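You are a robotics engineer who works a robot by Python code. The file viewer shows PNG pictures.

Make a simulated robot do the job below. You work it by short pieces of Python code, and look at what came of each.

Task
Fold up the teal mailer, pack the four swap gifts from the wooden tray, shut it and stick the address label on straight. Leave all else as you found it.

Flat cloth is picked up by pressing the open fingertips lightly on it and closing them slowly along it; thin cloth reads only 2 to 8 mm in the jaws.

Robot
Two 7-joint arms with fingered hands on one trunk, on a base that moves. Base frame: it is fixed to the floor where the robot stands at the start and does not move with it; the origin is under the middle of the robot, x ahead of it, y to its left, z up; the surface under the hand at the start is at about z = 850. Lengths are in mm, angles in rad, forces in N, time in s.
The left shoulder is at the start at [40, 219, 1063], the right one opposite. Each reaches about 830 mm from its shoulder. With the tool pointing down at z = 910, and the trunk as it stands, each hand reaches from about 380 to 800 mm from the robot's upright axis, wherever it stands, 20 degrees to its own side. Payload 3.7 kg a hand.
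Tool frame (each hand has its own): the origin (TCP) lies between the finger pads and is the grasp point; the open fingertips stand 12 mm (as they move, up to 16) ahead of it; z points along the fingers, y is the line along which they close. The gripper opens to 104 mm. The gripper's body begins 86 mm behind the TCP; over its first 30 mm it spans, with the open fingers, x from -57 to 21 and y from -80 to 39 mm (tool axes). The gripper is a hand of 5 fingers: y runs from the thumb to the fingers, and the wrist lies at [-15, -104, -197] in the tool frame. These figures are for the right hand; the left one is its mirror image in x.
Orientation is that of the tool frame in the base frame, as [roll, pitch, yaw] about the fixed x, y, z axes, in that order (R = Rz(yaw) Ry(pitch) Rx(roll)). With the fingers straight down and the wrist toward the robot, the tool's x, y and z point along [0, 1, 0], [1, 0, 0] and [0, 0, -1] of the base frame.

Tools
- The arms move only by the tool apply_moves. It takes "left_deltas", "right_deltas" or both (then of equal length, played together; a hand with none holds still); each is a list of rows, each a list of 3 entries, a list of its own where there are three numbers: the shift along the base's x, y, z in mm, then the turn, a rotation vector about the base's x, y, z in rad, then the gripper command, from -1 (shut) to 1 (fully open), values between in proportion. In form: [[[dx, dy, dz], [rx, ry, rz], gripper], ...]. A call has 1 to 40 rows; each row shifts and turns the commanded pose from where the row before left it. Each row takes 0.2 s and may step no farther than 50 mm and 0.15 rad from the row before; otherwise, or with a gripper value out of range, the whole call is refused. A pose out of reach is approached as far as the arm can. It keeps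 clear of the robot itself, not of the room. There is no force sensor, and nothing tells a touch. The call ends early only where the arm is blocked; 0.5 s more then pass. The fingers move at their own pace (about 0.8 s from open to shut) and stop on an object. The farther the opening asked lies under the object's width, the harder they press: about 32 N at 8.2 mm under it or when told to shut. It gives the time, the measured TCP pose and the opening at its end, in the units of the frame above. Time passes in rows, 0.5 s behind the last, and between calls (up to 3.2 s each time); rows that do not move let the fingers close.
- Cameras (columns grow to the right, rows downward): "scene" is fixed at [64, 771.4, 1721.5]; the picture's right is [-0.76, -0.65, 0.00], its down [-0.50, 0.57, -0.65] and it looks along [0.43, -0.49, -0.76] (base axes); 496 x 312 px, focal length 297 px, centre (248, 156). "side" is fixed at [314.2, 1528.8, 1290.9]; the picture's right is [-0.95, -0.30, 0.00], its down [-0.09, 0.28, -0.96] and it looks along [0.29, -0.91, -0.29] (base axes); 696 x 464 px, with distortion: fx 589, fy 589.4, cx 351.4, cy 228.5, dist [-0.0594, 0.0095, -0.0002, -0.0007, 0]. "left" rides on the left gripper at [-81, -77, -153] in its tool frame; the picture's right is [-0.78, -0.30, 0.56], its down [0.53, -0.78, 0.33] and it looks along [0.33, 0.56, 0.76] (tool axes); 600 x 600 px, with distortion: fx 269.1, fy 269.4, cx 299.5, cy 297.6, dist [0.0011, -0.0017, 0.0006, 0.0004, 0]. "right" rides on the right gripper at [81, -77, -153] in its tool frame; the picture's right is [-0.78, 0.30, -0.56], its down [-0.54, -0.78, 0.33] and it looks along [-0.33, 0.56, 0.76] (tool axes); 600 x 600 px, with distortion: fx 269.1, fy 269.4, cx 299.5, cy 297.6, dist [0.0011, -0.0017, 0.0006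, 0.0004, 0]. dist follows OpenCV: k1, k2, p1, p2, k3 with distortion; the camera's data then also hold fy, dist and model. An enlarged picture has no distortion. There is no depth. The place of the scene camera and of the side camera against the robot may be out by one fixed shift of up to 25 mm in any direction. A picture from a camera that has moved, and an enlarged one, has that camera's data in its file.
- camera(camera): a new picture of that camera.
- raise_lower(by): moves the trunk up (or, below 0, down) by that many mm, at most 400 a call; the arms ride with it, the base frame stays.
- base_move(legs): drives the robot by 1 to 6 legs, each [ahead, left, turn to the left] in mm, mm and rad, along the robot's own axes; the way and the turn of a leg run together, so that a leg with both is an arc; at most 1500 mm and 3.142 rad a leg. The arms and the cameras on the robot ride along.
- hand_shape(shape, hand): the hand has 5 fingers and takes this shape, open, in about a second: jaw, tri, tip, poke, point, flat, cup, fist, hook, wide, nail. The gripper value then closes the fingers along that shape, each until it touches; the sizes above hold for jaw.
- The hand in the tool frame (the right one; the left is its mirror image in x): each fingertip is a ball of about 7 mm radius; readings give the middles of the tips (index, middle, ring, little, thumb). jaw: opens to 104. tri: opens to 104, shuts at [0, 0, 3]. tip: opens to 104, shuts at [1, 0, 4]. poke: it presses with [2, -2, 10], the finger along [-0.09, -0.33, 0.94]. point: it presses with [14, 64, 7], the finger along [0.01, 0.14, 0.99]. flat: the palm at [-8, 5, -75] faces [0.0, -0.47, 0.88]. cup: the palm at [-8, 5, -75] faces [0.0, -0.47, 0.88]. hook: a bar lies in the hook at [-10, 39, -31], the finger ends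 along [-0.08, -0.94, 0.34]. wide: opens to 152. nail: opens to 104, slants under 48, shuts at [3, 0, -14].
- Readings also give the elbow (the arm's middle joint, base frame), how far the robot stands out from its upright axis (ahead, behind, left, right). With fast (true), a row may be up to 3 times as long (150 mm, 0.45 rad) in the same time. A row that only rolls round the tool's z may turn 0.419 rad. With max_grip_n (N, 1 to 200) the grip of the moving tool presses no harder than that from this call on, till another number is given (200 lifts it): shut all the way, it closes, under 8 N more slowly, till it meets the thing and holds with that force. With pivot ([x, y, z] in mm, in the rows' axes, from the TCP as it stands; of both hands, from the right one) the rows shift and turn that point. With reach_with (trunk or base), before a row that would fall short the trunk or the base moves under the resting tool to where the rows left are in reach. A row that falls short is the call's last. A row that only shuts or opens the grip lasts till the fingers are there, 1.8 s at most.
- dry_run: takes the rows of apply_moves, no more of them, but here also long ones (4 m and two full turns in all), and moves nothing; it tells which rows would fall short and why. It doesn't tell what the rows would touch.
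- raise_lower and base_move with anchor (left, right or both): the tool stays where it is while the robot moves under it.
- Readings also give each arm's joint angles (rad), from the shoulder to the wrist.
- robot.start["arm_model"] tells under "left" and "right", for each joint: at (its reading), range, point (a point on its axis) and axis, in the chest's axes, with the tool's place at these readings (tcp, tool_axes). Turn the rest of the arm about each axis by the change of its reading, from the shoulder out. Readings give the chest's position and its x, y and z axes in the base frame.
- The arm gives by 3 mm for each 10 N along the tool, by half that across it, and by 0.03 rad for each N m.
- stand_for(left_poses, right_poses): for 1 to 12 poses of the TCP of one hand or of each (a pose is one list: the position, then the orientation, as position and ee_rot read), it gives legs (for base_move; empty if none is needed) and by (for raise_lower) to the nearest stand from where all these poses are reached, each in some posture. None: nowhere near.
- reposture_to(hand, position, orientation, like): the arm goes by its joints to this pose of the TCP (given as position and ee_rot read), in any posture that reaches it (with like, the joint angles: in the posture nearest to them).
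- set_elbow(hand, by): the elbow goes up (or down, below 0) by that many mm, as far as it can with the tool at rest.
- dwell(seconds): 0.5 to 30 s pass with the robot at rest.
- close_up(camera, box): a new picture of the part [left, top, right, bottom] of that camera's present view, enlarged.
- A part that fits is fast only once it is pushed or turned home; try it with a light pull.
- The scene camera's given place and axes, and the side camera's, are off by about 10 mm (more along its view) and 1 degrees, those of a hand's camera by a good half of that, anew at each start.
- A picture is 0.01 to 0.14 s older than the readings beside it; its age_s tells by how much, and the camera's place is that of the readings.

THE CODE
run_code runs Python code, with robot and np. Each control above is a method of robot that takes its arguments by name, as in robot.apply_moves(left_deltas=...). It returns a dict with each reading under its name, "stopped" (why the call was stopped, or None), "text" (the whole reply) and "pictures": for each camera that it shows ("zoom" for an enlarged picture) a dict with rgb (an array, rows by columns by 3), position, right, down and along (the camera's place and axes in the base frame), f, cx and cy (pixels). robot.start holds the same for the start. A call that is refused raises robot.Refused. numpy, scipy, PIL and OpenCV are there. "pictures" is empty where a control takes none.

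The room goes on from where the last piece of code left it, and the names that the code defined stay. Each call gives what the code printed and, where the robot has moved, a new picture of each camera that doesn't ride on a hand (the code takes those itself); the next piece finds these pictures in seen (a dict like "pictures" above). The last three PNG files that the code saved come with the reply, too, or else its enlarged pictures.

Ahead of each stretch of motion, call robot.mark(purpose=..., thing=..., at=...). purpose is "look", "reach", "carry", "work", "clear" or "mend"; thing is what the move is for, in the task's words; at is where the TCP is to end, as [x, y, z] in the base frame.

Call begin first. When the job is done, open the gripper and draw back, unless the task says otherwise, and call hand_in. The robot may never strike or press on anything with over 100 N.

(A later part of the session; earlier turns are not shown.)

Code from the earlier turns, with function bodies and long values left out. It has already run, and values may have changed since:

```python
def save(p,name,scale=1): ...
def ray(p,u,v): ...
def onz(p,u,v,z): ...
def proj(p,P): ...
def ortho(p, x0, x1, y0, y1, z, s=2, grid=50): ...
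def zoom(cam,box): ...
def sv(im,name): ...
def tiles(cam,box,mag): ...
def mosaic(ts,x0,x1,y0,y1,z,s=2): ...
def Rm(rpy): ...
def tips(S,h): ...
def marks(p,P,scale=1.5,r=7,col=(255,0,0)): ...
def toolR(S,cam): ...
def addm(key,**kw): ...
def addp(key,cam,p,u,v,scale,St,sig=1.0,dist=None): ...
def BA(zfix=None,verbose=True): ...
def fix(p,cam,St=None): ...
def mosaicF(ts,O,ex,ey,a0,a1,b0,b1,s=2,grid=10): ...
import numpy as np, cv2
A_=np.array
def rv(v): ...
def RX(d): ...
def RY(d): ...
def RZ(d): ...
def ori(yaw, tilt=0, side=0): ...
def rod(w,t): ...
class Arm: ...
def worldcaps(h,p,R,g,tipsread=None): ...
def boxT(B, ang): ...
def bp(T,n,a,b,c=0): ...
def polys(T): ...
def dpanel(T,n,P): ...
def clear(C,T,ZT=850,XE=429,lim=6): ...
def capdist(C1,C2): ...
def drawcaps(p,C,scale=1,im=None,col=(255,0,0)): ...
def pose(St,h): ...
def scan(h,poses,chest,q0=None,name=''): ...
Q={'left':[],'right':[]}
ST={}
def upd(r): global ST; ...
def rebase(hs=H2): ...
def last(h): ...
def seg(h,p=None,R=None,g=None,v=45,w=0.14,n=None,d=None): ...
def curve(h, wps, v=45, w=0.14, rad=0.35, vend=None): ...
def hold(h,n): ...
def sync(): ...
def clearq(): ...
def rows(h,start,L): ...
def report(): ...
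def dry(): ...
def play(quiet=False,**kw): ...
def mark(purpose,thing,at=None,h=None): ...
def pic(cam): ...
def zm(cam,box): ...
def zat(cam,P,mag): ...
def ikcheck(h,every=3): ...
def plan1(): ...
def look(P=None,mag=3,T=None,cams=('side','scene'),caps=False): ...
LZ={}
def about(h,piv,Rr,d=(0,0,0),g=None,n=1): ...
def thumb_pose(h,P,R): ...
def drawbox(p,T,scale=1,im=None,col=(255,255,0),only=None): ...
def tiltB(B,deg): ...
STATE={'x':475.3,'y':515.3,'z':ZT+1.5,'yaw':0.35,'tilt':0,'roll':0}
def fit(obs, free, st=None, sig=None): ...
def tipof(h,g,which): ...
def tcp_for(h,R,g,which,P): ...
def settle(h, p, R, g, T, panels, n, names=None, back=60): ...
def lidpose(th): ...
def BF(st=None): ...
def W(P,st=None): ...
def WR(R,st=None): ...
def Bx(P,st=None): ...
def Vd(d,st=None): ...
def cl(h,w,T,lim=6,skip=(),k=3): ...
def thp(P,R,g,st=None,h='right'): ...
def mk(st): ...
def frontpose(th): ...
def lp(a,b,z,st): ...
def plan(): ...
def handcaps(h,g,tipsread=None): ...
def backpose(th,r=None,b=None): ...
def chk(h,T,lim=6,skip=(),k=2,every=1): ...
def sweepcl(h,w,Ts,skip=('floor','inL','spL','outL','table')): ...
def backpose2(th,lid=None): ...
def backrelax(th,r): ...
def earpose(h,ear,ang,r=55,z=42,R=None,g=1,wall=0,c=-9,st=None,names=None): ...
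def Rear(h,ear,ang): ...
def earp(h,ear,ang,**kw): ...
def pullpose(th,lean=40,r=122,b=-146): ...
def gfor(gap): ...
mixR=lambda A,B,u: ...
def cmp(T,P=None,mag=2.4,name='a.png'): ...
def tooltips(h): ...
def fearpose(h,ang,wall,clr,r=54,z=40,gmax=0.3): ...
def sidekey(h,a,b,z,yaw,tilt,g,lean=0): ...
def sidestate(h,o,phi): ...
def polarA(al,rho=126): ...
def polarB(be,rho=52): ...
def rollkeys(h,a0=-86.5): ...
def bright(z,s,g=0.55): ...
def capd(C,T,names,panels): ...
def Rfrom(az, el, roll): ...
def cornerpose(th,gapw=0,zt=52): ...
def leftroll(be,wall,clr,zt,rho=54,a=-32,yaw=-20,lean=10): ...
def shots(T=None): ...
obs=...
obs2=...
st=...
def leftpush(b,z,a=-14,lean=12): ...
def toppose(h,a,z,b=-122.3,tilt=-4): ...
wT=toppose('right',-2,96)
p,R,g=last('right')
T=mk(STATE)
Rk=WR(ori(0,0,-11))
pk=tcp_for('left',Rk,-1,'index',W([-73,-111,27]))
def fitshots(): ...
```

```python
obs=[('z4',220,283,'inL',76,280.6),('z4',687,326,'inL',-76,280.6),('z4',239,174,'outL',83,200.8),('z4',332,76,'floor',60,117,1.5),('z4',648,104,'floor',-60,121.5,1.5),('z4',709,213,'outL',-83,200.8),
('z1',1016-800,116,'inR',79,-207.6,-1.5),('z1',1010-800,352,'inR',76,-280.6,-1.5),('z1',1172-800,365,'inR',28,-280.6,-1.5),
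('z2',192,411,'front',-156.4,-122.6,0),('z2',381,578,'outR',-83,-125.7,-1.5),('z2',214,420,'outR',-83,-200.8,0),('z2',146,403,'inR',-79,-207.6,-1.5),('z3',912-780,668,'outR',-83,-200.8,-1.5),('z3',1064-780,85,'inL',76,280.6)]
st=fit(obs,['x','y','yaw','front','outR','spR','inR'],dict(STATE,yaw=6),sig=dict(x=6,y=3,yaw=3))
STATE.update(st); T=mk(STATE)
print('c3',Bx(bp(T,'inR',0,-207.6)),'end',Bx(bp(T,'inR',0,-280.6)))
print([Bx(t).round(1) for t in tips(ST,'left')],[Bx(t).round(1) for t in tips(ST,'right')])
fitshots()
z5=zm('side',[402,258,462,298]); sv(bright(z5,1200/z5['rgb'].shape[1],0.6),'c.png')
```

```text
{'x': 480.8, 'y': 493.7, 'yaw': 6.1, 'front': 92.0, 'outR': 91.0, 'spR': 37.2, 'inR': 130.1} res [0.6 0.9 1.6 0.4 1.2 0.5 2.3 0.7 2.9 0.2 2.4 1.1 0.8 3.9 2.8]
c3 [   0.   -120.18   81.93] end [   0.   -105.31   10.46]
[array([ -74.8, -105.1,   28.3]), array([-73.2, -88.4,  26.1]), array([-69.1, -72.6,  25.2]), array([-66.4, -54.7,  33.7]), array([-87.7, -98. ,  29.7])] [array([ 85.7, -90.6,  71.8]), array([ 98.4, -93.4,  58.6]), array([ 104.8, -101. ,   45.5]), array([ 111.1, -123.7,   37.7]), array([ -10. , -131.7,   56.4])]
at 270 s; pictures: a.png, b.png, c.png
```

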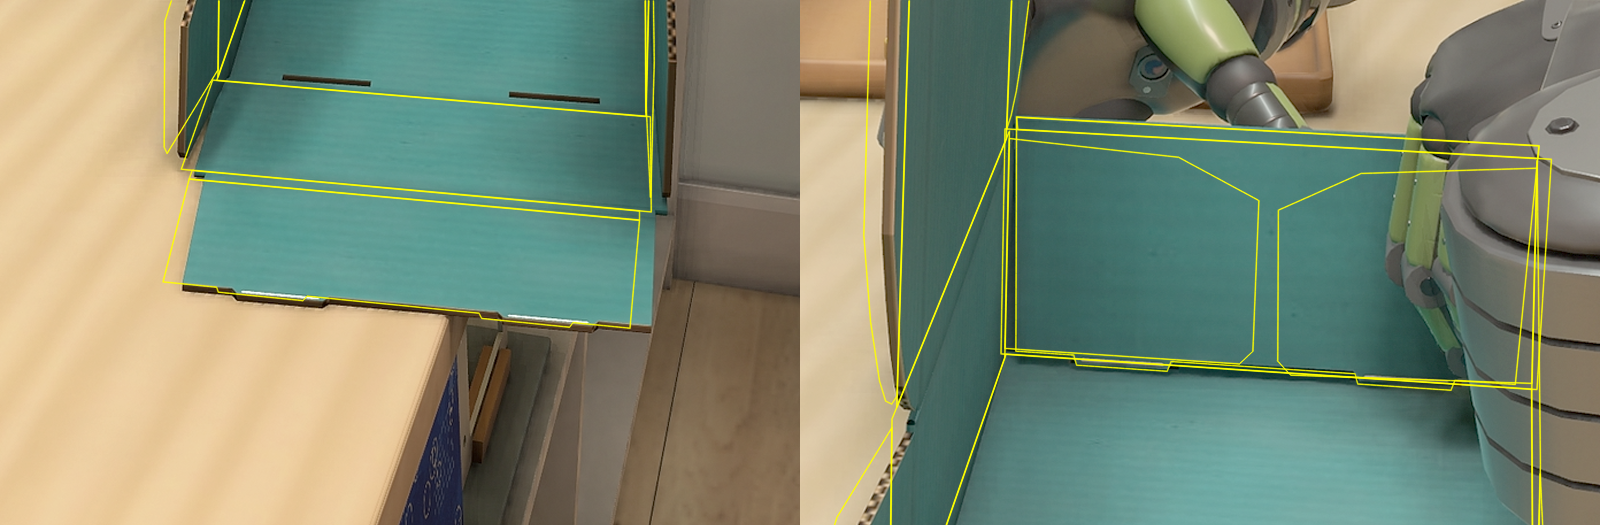

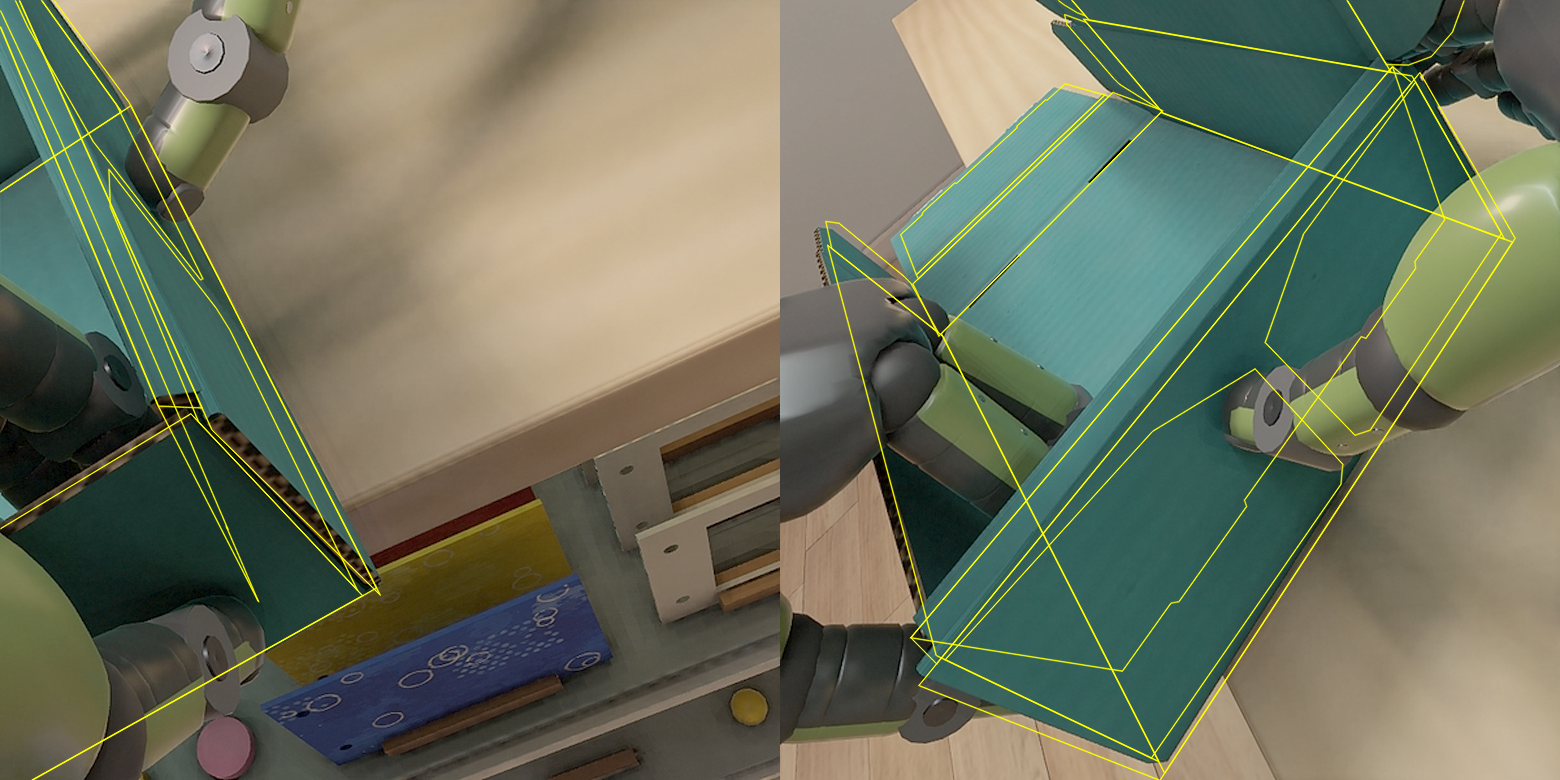

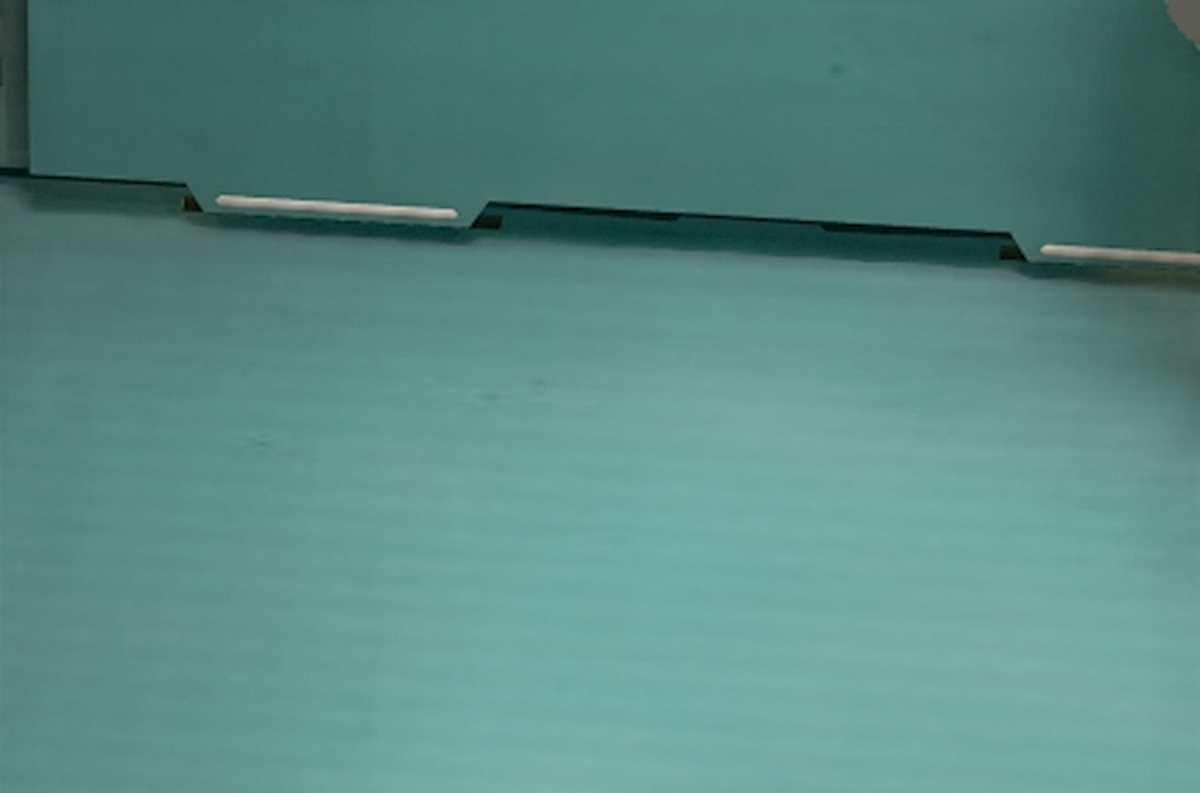

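```python
STATE.update(yaw=7.0,x=479.3,y=494,front=91,lid=3,back=89); T=mk(STATE)
wT=toppose('right',-8,103)
clearq(); p,R,g=last('right')
curve('right',[(p+[12,-8,0],R,1),(p+[22,-70,0],R,1),(p+[6,-114,3],mixR(R,wT[1],0.1),1),(wT[0]+[14,-66,-12],mixR(R,wT[1],0.55),1),(wT[0]+[-6,-32,10],mixR(R,wT[1],0.95),1),(wT[0],wT[1],1)],v=42,w=0.145,vend=18)
chk('right',T,12,k=3)
print([round(capdist(worldcaps('right',*w),worldcaps('left',*last('left')))[0]) for w in Q['right']])
r=dry()
```

```text
0 [551. 354. 910.] 1.0 zmin 877 []
1 [553. 314. 910.] 1.0 zmin 878 []
2 [542. 281. 914.] 1.0 zmin 887 []
3 [535. 270. 919.] 1.0 zmin 899 []
4 [530. 265. 926.] 1.0 zmin 904 []
5 [525. 259. 933.] 1.0 zmin 910 []
6 [520. 255. 939.] 1.0 zmin 917 []
7 [515. 253. 945.] 1.0 zmin 924 []
8 [510. 255. 951.] 1.0 zmin 931 []
9 [506. 261. 956.] 1.0 zmin 938 []
10 [501. 269. 961.] 1.0 zmin 946 []
11 [497. 277. 965.] 1.0 zmin 954 []
12 [495. 292. 966.] 1.0 zmin 951 []
13 [500. 314. 959.] 1.0 zmin 943 [(10.8, 'middle', 'spR'), (11.7, 'middle', 'inR')]
[70, 104, 132, 146, 138, 129, 121, 111, 100, 87, 74, 62, 47, 39]
14 rows: every row is in reach
right fingertips at the last pose, as now bent (base frame): [[486.0, 361.0, 952.0], [503.0, 372.0, 951.0], [519.0, 375.0, 954.0], [536.0, 375.0, 972.0], [504.0, 256.0, 962.0]]
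at 272 s; pictures: scene, side
```

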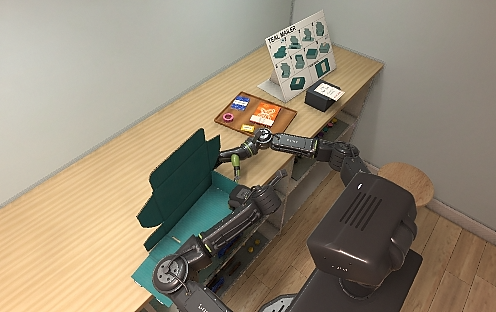

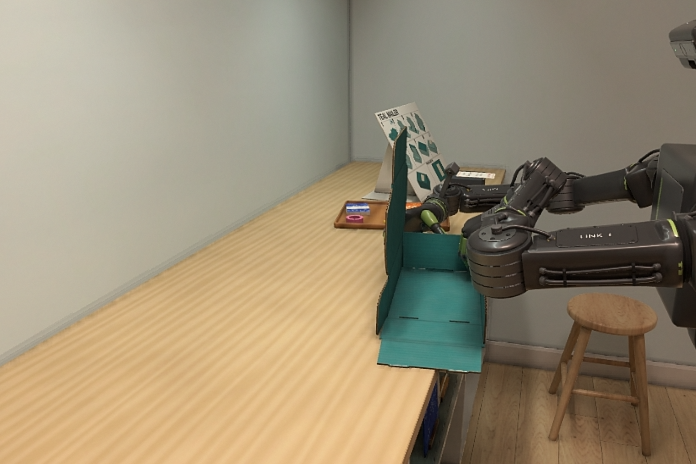

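```python
print(len(Q['right']),len(Q['left']))
r=dry(); print(r['text'][:300])
import inspect
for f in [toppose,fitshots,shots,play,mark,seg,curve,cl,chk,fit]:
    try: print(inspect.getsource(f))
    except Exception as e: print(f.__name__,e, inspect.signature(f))
```

```text
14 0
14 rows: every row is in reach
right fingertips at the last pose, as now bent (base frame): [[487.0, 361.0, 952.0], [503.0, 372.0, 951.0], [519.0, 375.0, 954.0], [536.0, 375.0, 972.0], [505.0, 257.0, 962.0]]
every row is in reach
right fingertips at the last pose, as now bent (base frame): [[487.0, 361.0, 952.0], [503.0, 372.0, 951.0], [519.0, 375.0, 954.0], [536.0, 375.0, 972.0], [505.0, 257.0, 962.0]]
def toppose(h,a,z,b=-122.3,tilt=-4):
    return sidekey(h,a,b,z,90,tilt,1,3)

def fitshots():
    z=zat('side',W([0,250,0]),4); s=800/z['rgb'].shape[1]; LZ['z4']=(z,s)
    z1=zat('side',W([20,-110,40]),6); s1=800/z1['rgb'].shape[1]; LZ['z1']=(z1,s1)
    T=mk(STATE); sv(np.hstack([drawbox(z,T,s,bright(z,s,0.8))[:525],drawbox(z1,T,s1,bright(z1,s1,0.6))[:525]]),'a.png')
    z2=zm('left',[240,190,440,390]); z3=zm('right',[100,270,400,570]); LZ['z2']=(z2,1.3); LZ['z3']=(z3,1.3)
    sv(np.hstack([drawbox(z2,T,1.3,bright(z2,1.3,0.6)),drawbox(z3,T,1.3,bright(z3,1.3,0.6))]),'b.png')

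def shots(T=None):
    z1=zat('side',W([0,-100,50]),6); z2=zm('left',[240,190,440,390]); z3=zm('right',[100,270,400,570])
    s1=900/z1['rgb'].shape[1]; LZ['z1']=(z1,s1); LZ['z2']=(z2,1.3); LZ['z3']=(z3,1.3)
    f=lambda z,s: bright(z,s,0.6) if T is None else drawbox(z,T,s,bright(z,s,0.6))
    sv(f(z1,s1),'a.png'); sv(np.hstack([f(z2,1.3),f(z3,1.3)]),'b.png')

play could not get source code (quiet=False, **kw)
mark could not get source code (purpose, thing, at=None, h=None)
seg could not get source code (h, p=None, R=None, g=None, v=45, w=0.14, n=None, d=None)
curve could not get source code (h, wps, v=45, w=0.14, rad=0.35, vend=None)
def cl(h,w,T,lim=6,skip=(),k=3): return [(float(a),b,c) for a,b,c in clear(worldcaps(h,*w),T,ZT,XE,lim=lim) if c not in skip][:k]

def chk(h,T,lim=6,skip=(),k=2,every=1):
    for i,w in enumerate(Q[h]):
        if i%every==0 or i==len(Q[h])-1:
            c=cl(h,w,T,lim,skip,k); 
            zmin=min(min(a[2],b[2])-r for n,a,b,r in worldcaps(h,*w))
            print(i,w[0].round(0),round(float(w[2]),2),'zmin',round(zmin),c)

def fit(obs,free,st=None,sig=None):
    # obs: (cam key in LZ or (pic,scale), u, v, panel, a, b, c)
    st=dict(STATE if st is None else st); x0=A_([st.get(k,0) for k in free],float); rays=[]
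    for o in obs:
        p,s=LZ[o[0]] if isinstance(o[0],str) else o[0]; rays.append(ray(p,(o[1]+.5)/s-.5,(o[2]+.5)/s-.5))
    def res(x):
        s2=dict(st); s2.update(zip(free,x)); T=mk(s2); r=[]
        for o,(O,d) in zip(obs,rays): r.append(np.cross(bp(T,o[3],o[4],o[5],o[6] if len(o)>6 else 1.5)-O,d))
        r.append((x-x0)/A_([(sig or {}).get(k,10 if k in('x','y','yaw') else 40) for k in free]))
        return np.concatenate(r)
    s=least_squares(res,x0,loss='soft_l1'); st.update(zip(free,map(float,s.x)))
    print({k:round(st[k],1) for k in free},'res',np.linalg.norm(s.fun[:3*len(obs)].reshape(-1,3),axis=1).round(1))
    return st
at 274 s; pictures: scene, side
```

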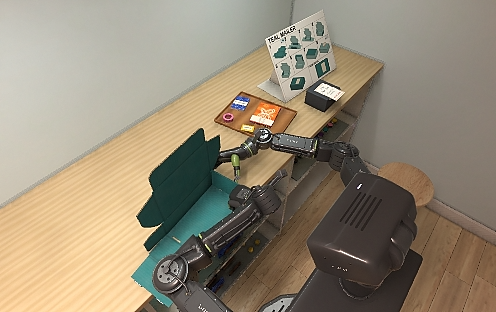

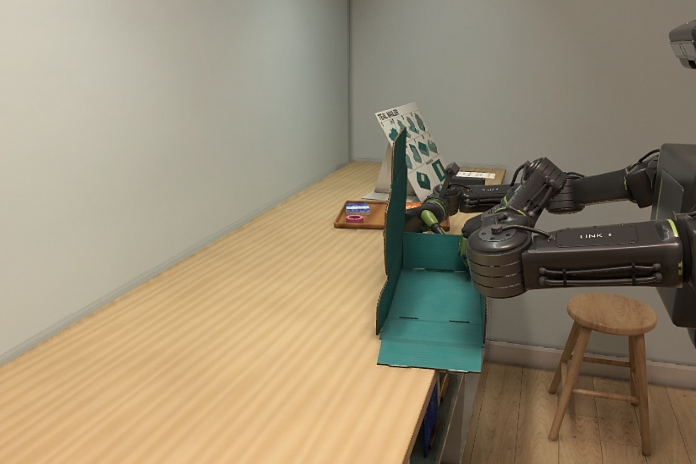

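```python
mark('reach','top of the right side wall of the mailer',h='right'); play()
fitshots()
```

```text
l at [411.1 387.1 879.9] off [ 1.4 -0.   0.6] [ 0.2 -0.   0.1] w 6.3 q [ 1.39  0.03 -1.39  1.89  0.76 -1.78  1.77] elb [353.1, 715.2, 1007.9]
r at [499.3 312.5 959.8] off [-0.2 -1.7  0.5] [0.2 0.3 0.2] w 97.4 q [ 1.53  0.73 -1.17  1.34 -1.15  1.67  2.19] elb [294.9, 87.7, 1060.4]
t 277.8 stopped None chest [3.4, 501.8, 1063.0]
at 279 s; pictures: scene, side, a.png, b.png
```

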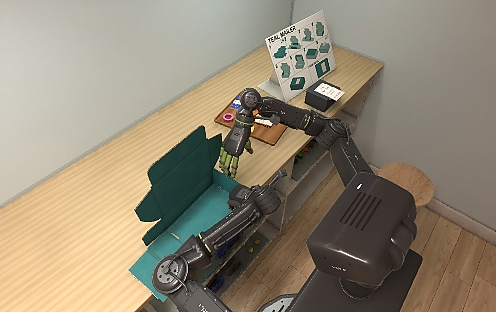

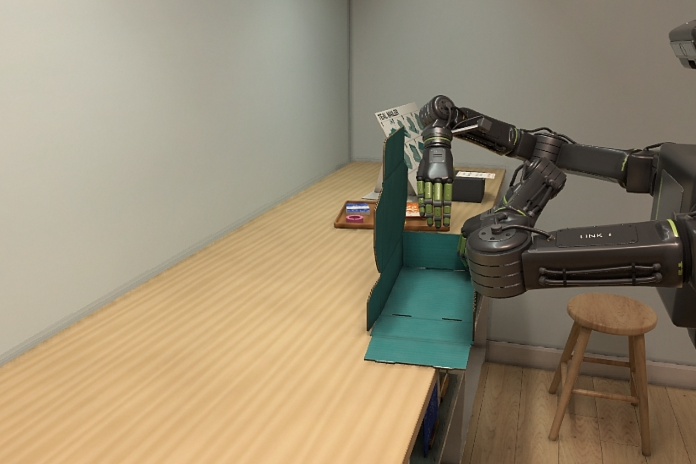

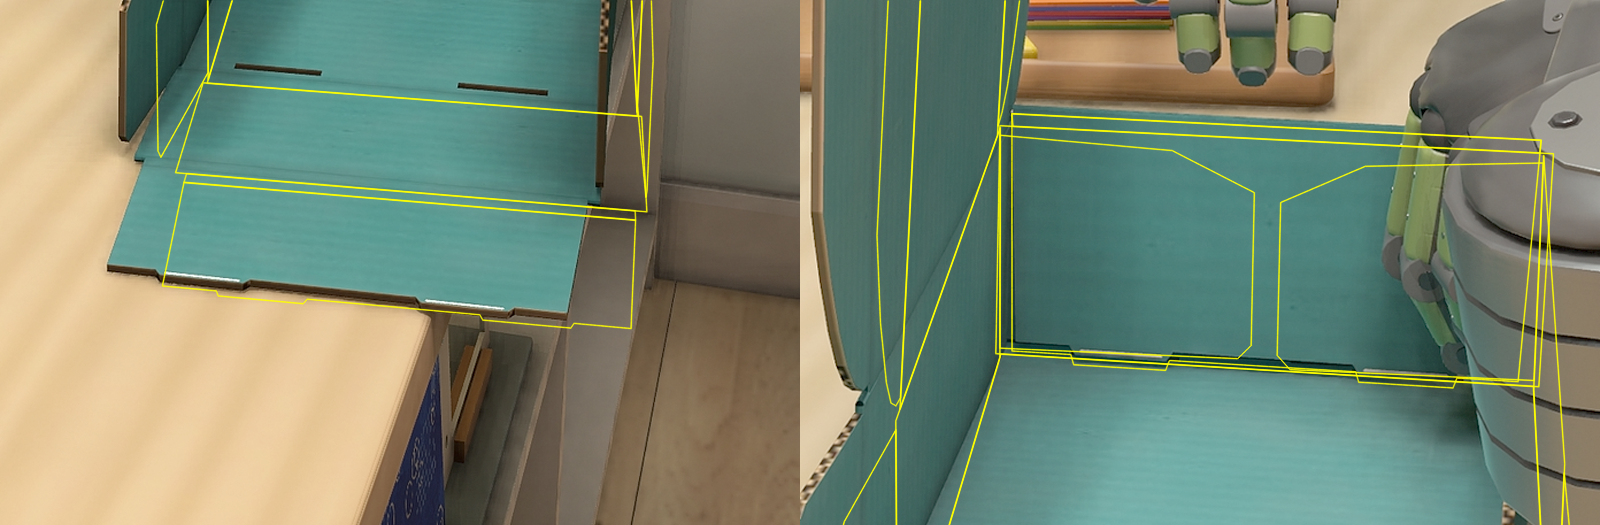

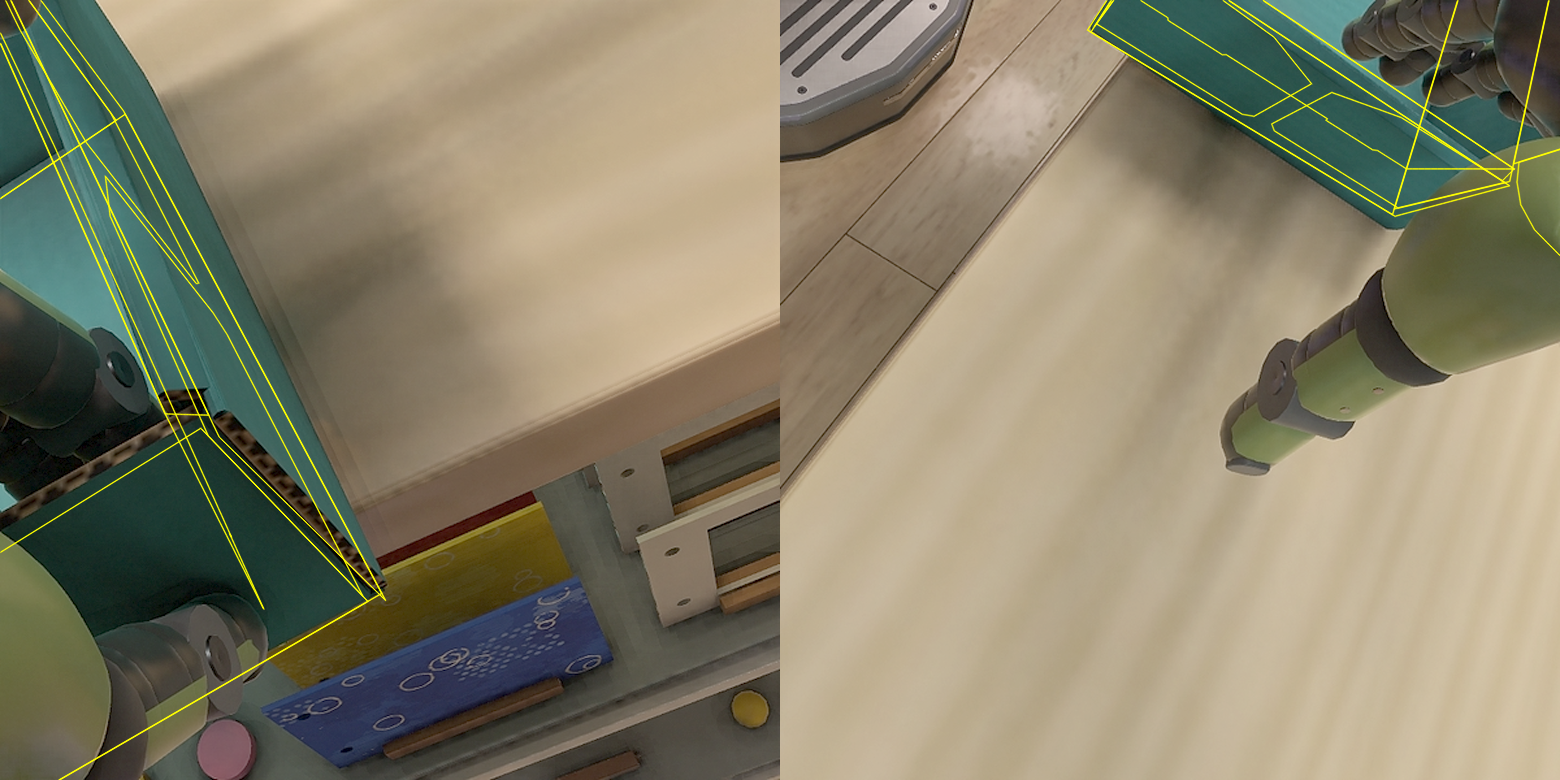

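```python
obs=[('z4',108,266,'inL',76,280.6),('z4',567,313,'inL',-76,280.6),('z4',235,66,'floor',60,119.2),('z4',322,73,'floor',26.5,119.2),('z4',458,85,'floor',-26.5,119.2),('z4',548,92,'floor',-60,119.2),
     ('z4',136,158,'outL',83,200.8),('z3',1090-780,30,'outR',-83,-125.7,-1.5),('z3',1392-780,229,'outR',83,-125.7,-1.5),('z2',384,590,'outR',-83,-125.7,-1.5)]
s=fit(obs,['x','y','yaw'])
s=fit(obs[:7],['x','y','yaw'])
s=fit(obs,['x','y','yaw'])
STATE.update(s)
T=mk(STATE)
fitshots()
z=zm('side',[392,222,472,282]); sv(bright(z,1200/z['rgb'].shape[1],0.6),'c.png')
```

```text
{'x': 486.3, 'y': 491.8, 'yaw': 4.4} res [0.1 1.9 0.5 1.1 1.3 1.9 0.7 1.1 1.3 0.7]
{'x': 486.4, 'y': 490.0, 'yaw': 4.4} res [0.9 1.  0.4 0.5 0.6 1.2 1.6]
{'x': 486.3, 'y': 491.8, 'yaw': 4.4} res [0.1 1.9 0.5 1.1 1.3 1.9 0.7 1.1 1.3 0.7]
at 283 s; pictures: a.png, b.png, c.png
```

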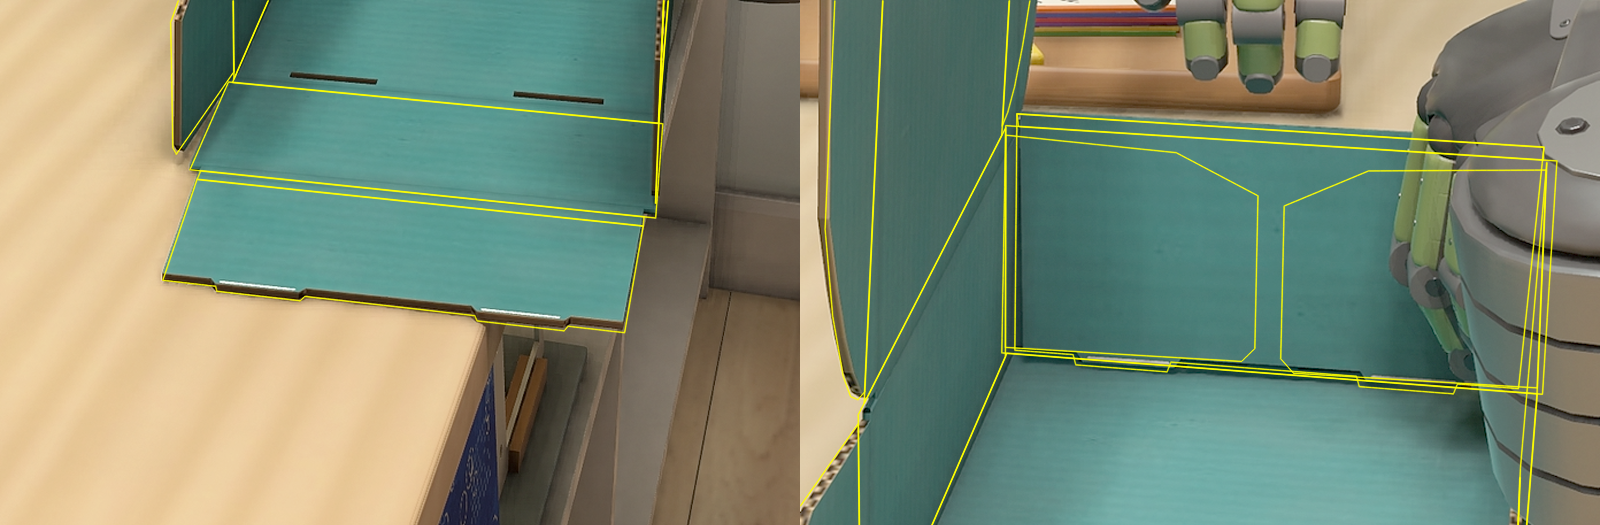

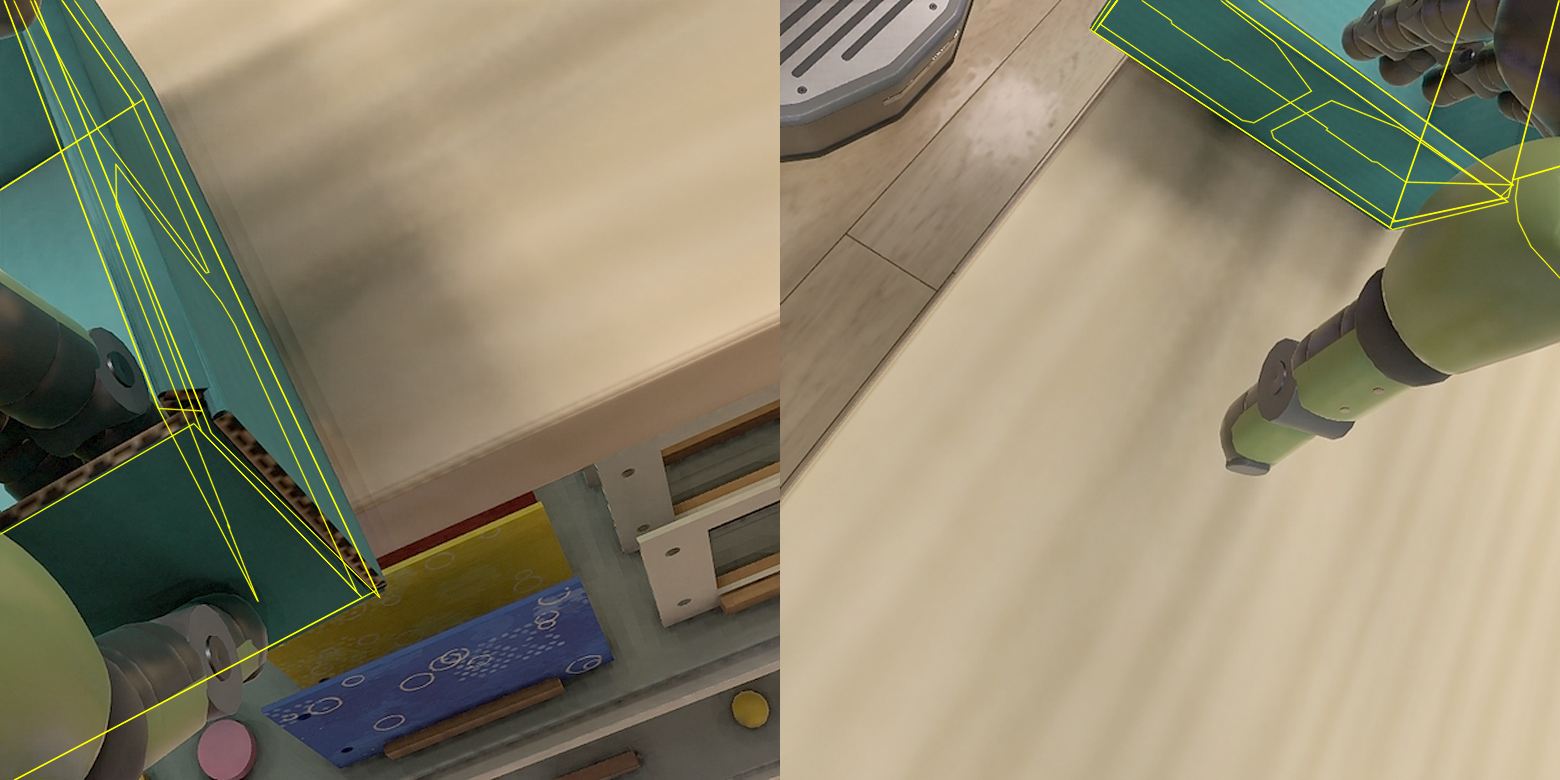

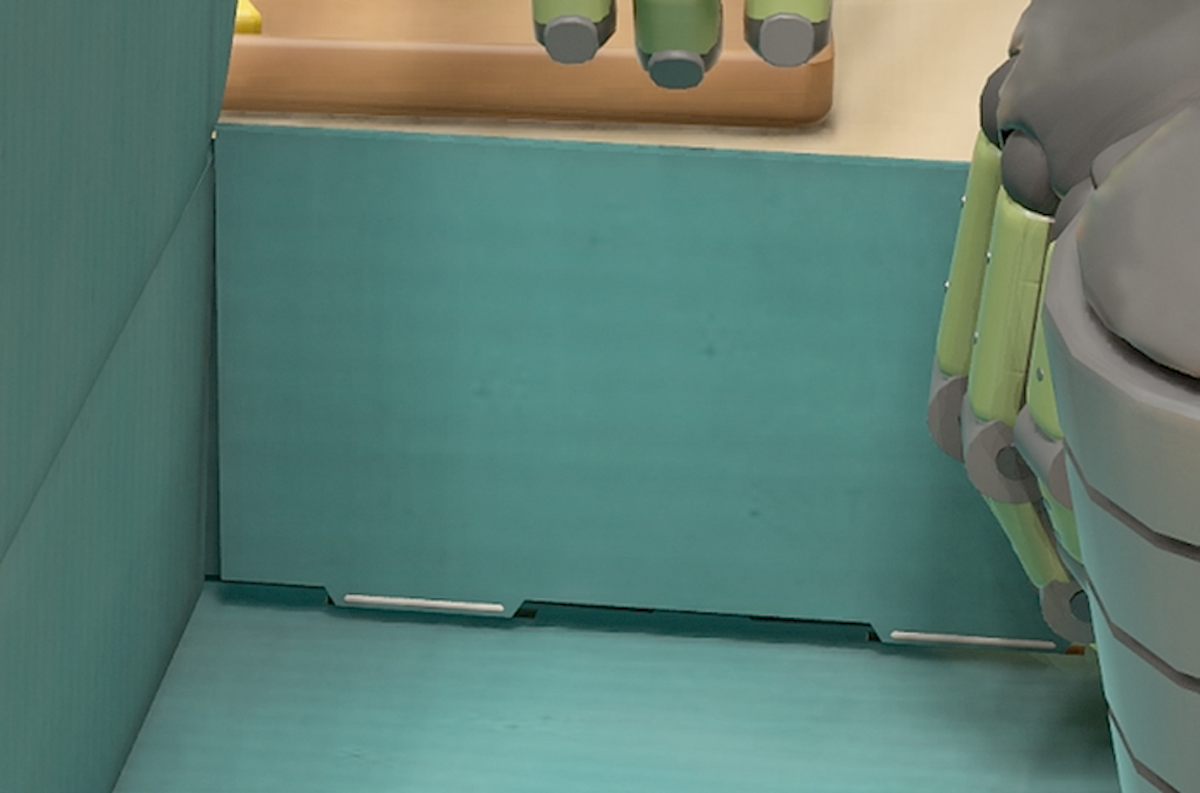

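```python
LZ['z5']=(z,1200/z['rgb'].shape[1])
zl=zm('left',[265,275,315,325]); LZ['z6']=(zl,800/zl['rgb'].shape[1])
zr=zm('right',[180,230,420,400]); LZ['z7']=(zr,1100/zr['rgb'].shape[1])
T=mk(STATE)
sv(drawbox(z,T,LZ['z5'][1],bright(z,LZ['z5'][1],0.6)),'a.png')
sv(np.hstack([drawbox(zl,T,LZ['z6'][1],bright(zl,LZ['z6'][1],0.5))[:775],drawbox(zr,T,LZ['z7'][1],bright(zr,LZ['z7'][1],0.5))[:775]]),'b.png')
print({k:Bx(v).round(1) for k,v in tips(ST,'left').items()} if isinstance(tips(ST,'left'),dict) else Bx(tips(ST,'left')).round(1))
print(Bx(tips(ST,'right')).round(1))
for n,a,b in [('outR',0,-200.8),('spR',0,-207.6),('inR',0,-280.6),('inR',0,-283.7)]: print(n,Bx(bp(T,n,a,b)).round(1))
```

```text
[[ -74.7 -105.6   28.7]
 [ -73.8  -88.8   25.7]
 [ -73.5  -71.2   22.8]
 [ -72.9  -55.4   33.9]
 [ -86.7  -99.    29.4]]
[[  -9.4 -121.9  104.3]
 [   7.1 -121.4  101.8]
 [  23.1 -118.8  104.7]
 [  39.6 -119.7  123.3]
 [   2.  -237.8  113. ]]
outR [  -0.  -124.4   76.6]
spR [  -0.  -120.2   81.9]
inR [  -0.  -105.3   10.5]
inR [   0.  -104.7    7.4]
at 285 s; pictures: a.png, b.png
```

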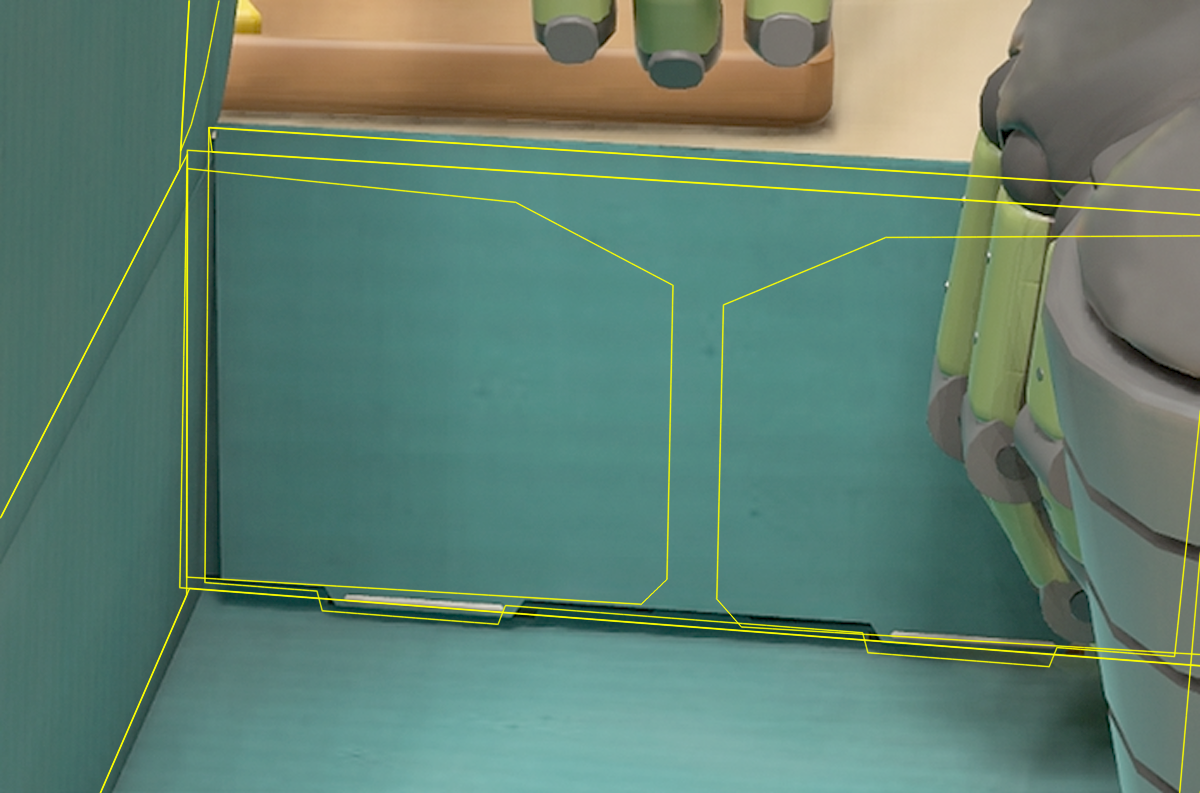

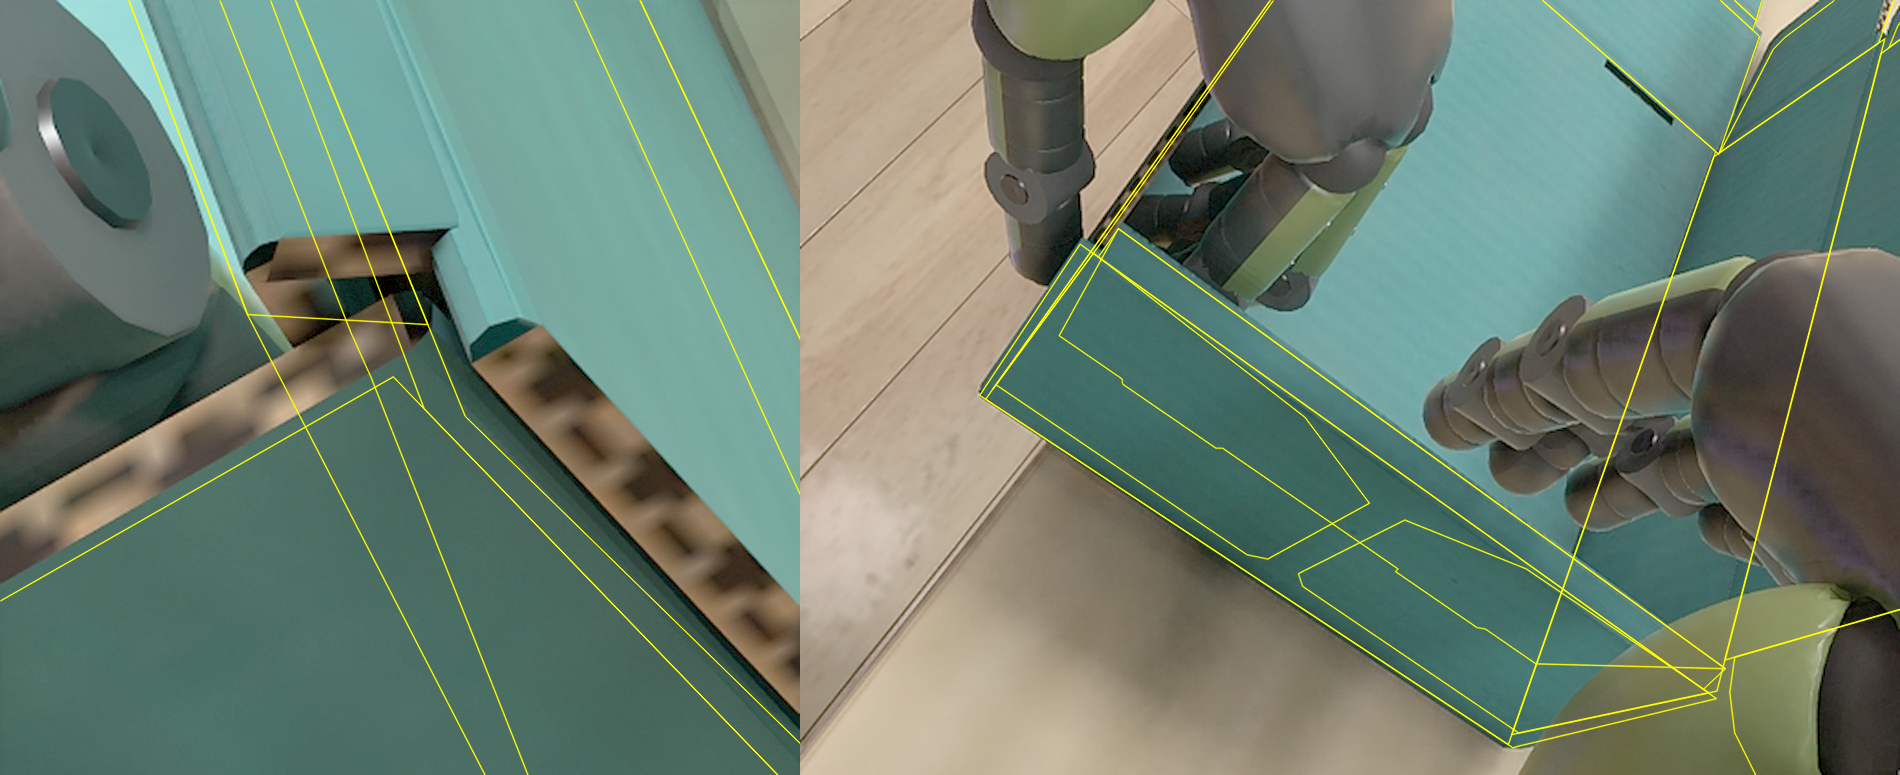

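```python
clearq()
def topw(z,a=-11,b=-122.0):
    p,R,g=toppose('right',a,z,b); return p+A_([0,1.7,-0.5]),R,g
w1=topw(97); w2=topw(88.5)
seg('right',*w1,n=2); seg('right',*w2,n=3); hold('right',1)
print(dry()['text'][:100])
mark('work','top of the right side wall: press down',h='right'); play()
def chkR():
    z=zm('side',[392,222,472,282]); LZ['z5']=(z,1000/z['rgb'].shape[1])
    zl=zm('left',[265,275,315,325]); LZ['z6']=(zl,750/zl['rgb'].shape[1])
    sv(np.hstack([bright(z,LZ['z5'][1],0.6)[:745],bright(zl,LZ['z6'][1],0.5)[:745]]),'a.png')
    print(Bx(tips(ST,'left')).round(1)); print(Bx(tips(ST,'right')).round(1))
chkR()
```

```text
6 rows: every row is in reach
right fingertips at the last pose, as now bent (base frame): [[485.0, 368.0, 938.0], [501.0, 370.0, 936.0], [517.0, 373.0, 939.0], [534.0, 372.0, 957.0], [500.0, 252.0, 948.0]]
every row is in reach
right fingertips at the last pose, as now bent (base frame): [[485.0, 368.0, 9
l at [410.7 386.9 879.5] off [ 1.  -0.2  0.2] [0.2 0.1 0.1] w 6.3 q [ 1.39  0.03 -1.39  1.89  0.76 -1.78  1.77] elb [354.6, 718.1, 1006.4]
r at [495.9 311.5 946.8] off [ 0.5 -1.5  2.5] [0.7 0.  0. ] w 97.1 q [ 1.5   0.77 -1.17  1.4  -1.17  1.62  2.23] elb [284.7, 82.7, 1057.3]
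t 288.3 stopped None chest [2.9, 501.5, 1063.0]
Traceback (most recent call last):
  File "code146", line 13, in <module>
    chkR()
    ~~~~^^
  File "code146", line 11, in chkR
    sv(np.hstack([bright(z,LZ['z5'][1],0.6)[:745],bright(zl,LZ['z6'][1],0.5)[:745]]),'a.png')
       ~~~~~~~~~^^^^^^^^^^^^^^^^^^^^^^^^^^^^^^^^^^^^^^^^^^^^^^^^^^^^^^^^^^^^^^^^^^^^
ValueError: all the input array dimensions except for the concatenation axis must match exactly, but along dimension 0, the array at index 0 has size 661 and the array at index 1 has size 745
at 288 s; pictures: scene, side, 511_zoom.png, 512_zoom.png
```

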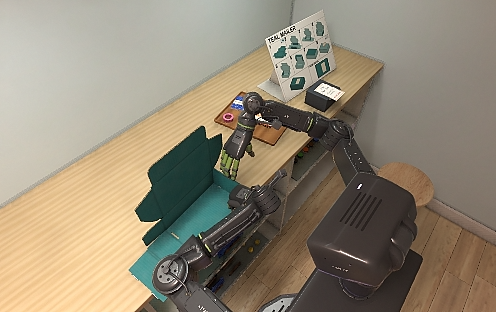

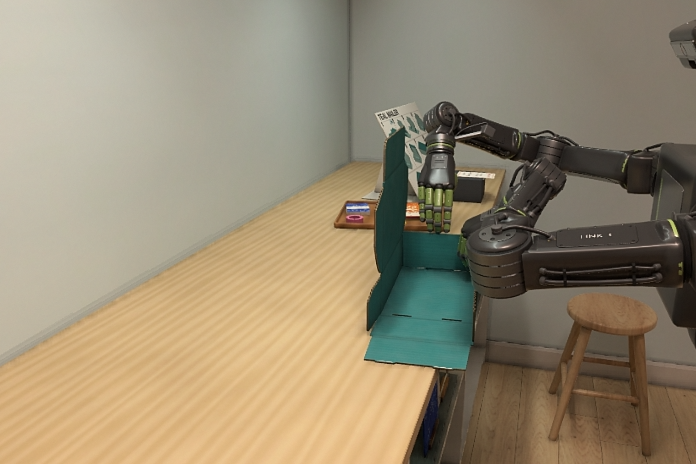

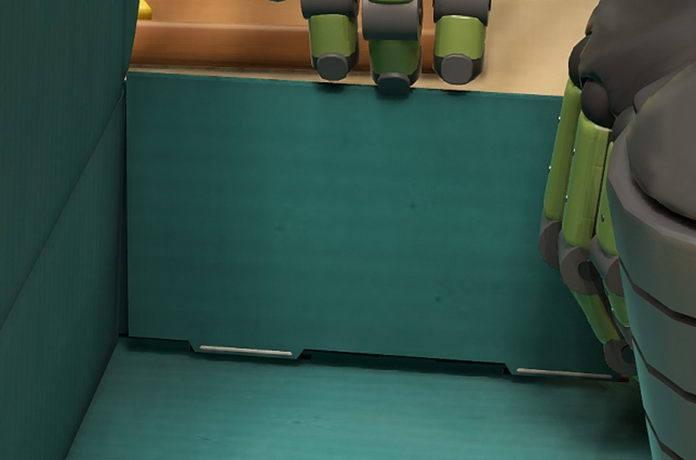

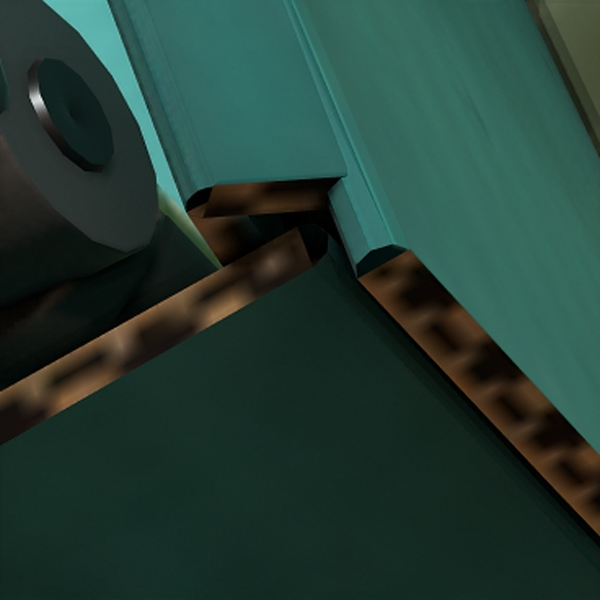

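```python
def hs(ims):
    H=max(i.shape[0] for i in ims)
    return np.hstack([np.pad(i,((0,H-i.shape[0]),(0,0),(0,0))) for i in ims])
def chkR():
    z=zm('side',[392,222,472,282]); LZ['z5']=(z,1000/z['rgb'].shape[1])
    zl=zm('left',[265,275,315,325]); LZ['z6']=(zl,660/zl['rgb'].shape[1])
    sv(hs([bright(z,LZ['z5'][1],0.6),bright(zl,LZ['z6'][1],0.5)]),'a.png')
    print(Bx(tips(ST,'left')).round(1)); print(Bx(tips(ST,'right')).round(1))
print(Bx(tips(ST,'left')).round(1)); print(Bx(tips(ST,'right')).round(1))
pL,RL,gL=last('left'); print(pL,gL)
T=mk(STATE)
for g in (-1,-0.85,-0.75):
    w=(pL+Vd([0,-6,0]),RL,g)
    print(g,[Bx(w[0]+w[1]@tipof('left',g,n)).round(1) for n in ('index','thumb')],cl('left',w,T,k=6))
for n,a,b,r in worldcaps('left',pL,RL,-1): print(n,Bx(a).round(0),Bx(b).round(0),r)
```

```text
[[ -75.1 -105.7   28.3]
 [ -73.9  -89.4   24.1]
 [ -73.9  -71.4   22.4]
 [ -73.3  -56.9   34.2]
 [ -87.2  -99.2   29. ]]
[[ -10.1 -122.3   91.7]
 [   6.1 -120.3   90.4]
 [  22.6 -120.7   92.3]
 [  38.9 -122.5  111. ]
 [  -4.3 -238.6   99.5]]
[409.72 387.13 879.28] -1.0
-1 [array([ -77.6, -111.3,   27. ]), array([ -92.4, -104.8,   26.8])] [(-7.5, 'index', 'inR'), (-7.3, 'indexD', 'inR'), (-5.7, 'index', 'front'), (-5.1, 'middle', 'front'), (-3.6, 'ring', 'front'), (0.5, 'indexP', 'inR')]
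-0.85 [array([ -73.7, -111.4,   27.1]), array([ -96.2, -104.6,   26.9])] [(-7.5, 'index', 'inR'), (-7.3, 'indexD', 'inR'), (-1.8, 'index', 'front'), (-1.2, 'middle', 'front'), (0.3, 'ring', 'front'), (0.7, 'indexP', 'inR')]
-0.75 [array([ -71.1, -111.5,   27.1]), array([ -98.8, -104.5,   27. ])] [(-7.5, 'index', 'inR'), (-7.3, 'indexD', 'inR'), (0.7, 'indexP', 'inR'), (0.8, 'index', 'front'), (1.4, 'middle', 'front'), (2.1, 'index', 'feR')]
index [ -78. -105.   27.] [ -69. -103.   42.] 7.5
indexD [ -69. -103.   42.] [-61. -99.  68.] 8.5
indexP [-61. -99.  68.] [-62. -91. 117.] 9.5
indexM [-62. -91. 117.] [-129.  -77.  156.] 15.0
middle [-77. -89.  24.] [-66. -86.  39.] 7.5
middleD [-66. -86.  39.] [-55. -81.  66.] 8.5
middleP [-55. -81.  66.] [-58. -71. 118.] 9.5
middleM [-58. -71. 118.] [-128.  -61.  153.] 15.0
ring [-76. -72.  25.] [-66. -69.  39.] 7.5
ringD [-66. -69.  39.] [-57. -64.  63.] 8.5
ringP [-57. -64.  63.] [-60. -54. 110.] 9.5
ringM [-60. -54. 110.] [-128.  -47.  150.] 15.0
little [-71. -56.  31.] [-65. -53.  43.] 7.5
littleD [-65. -53.  43.] [-61. -48.  64.] 8.5
littleP [-61. -48.  64.] [-67. -39. 102.] 9.5
littleM [-67. -39. 102.] [-127.  -34.  148.] 15.0
thumb [-92. -99.  27.] [-107.  -95.   44.] 7.5
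thumbD [-107.  -95.   44.] [-116.  -88.   81.] 9.5
thumbB [-118.  -85.   93.] [-122.  -79.  123.] 16.0
heel [-126.  -74.  139.] [-125.  -41.  133.] 20.0
flange [-151.  -53.  173.] [-173.  -47.  202.] 36.0
wrist [-187.  -43.  220.] [-187.  -43.  220.] 58.0
cam [-172. -149.  208.] [-172. -149.  208.] 24.0
at 288 s; pictures: none, as the robot has not moved
```

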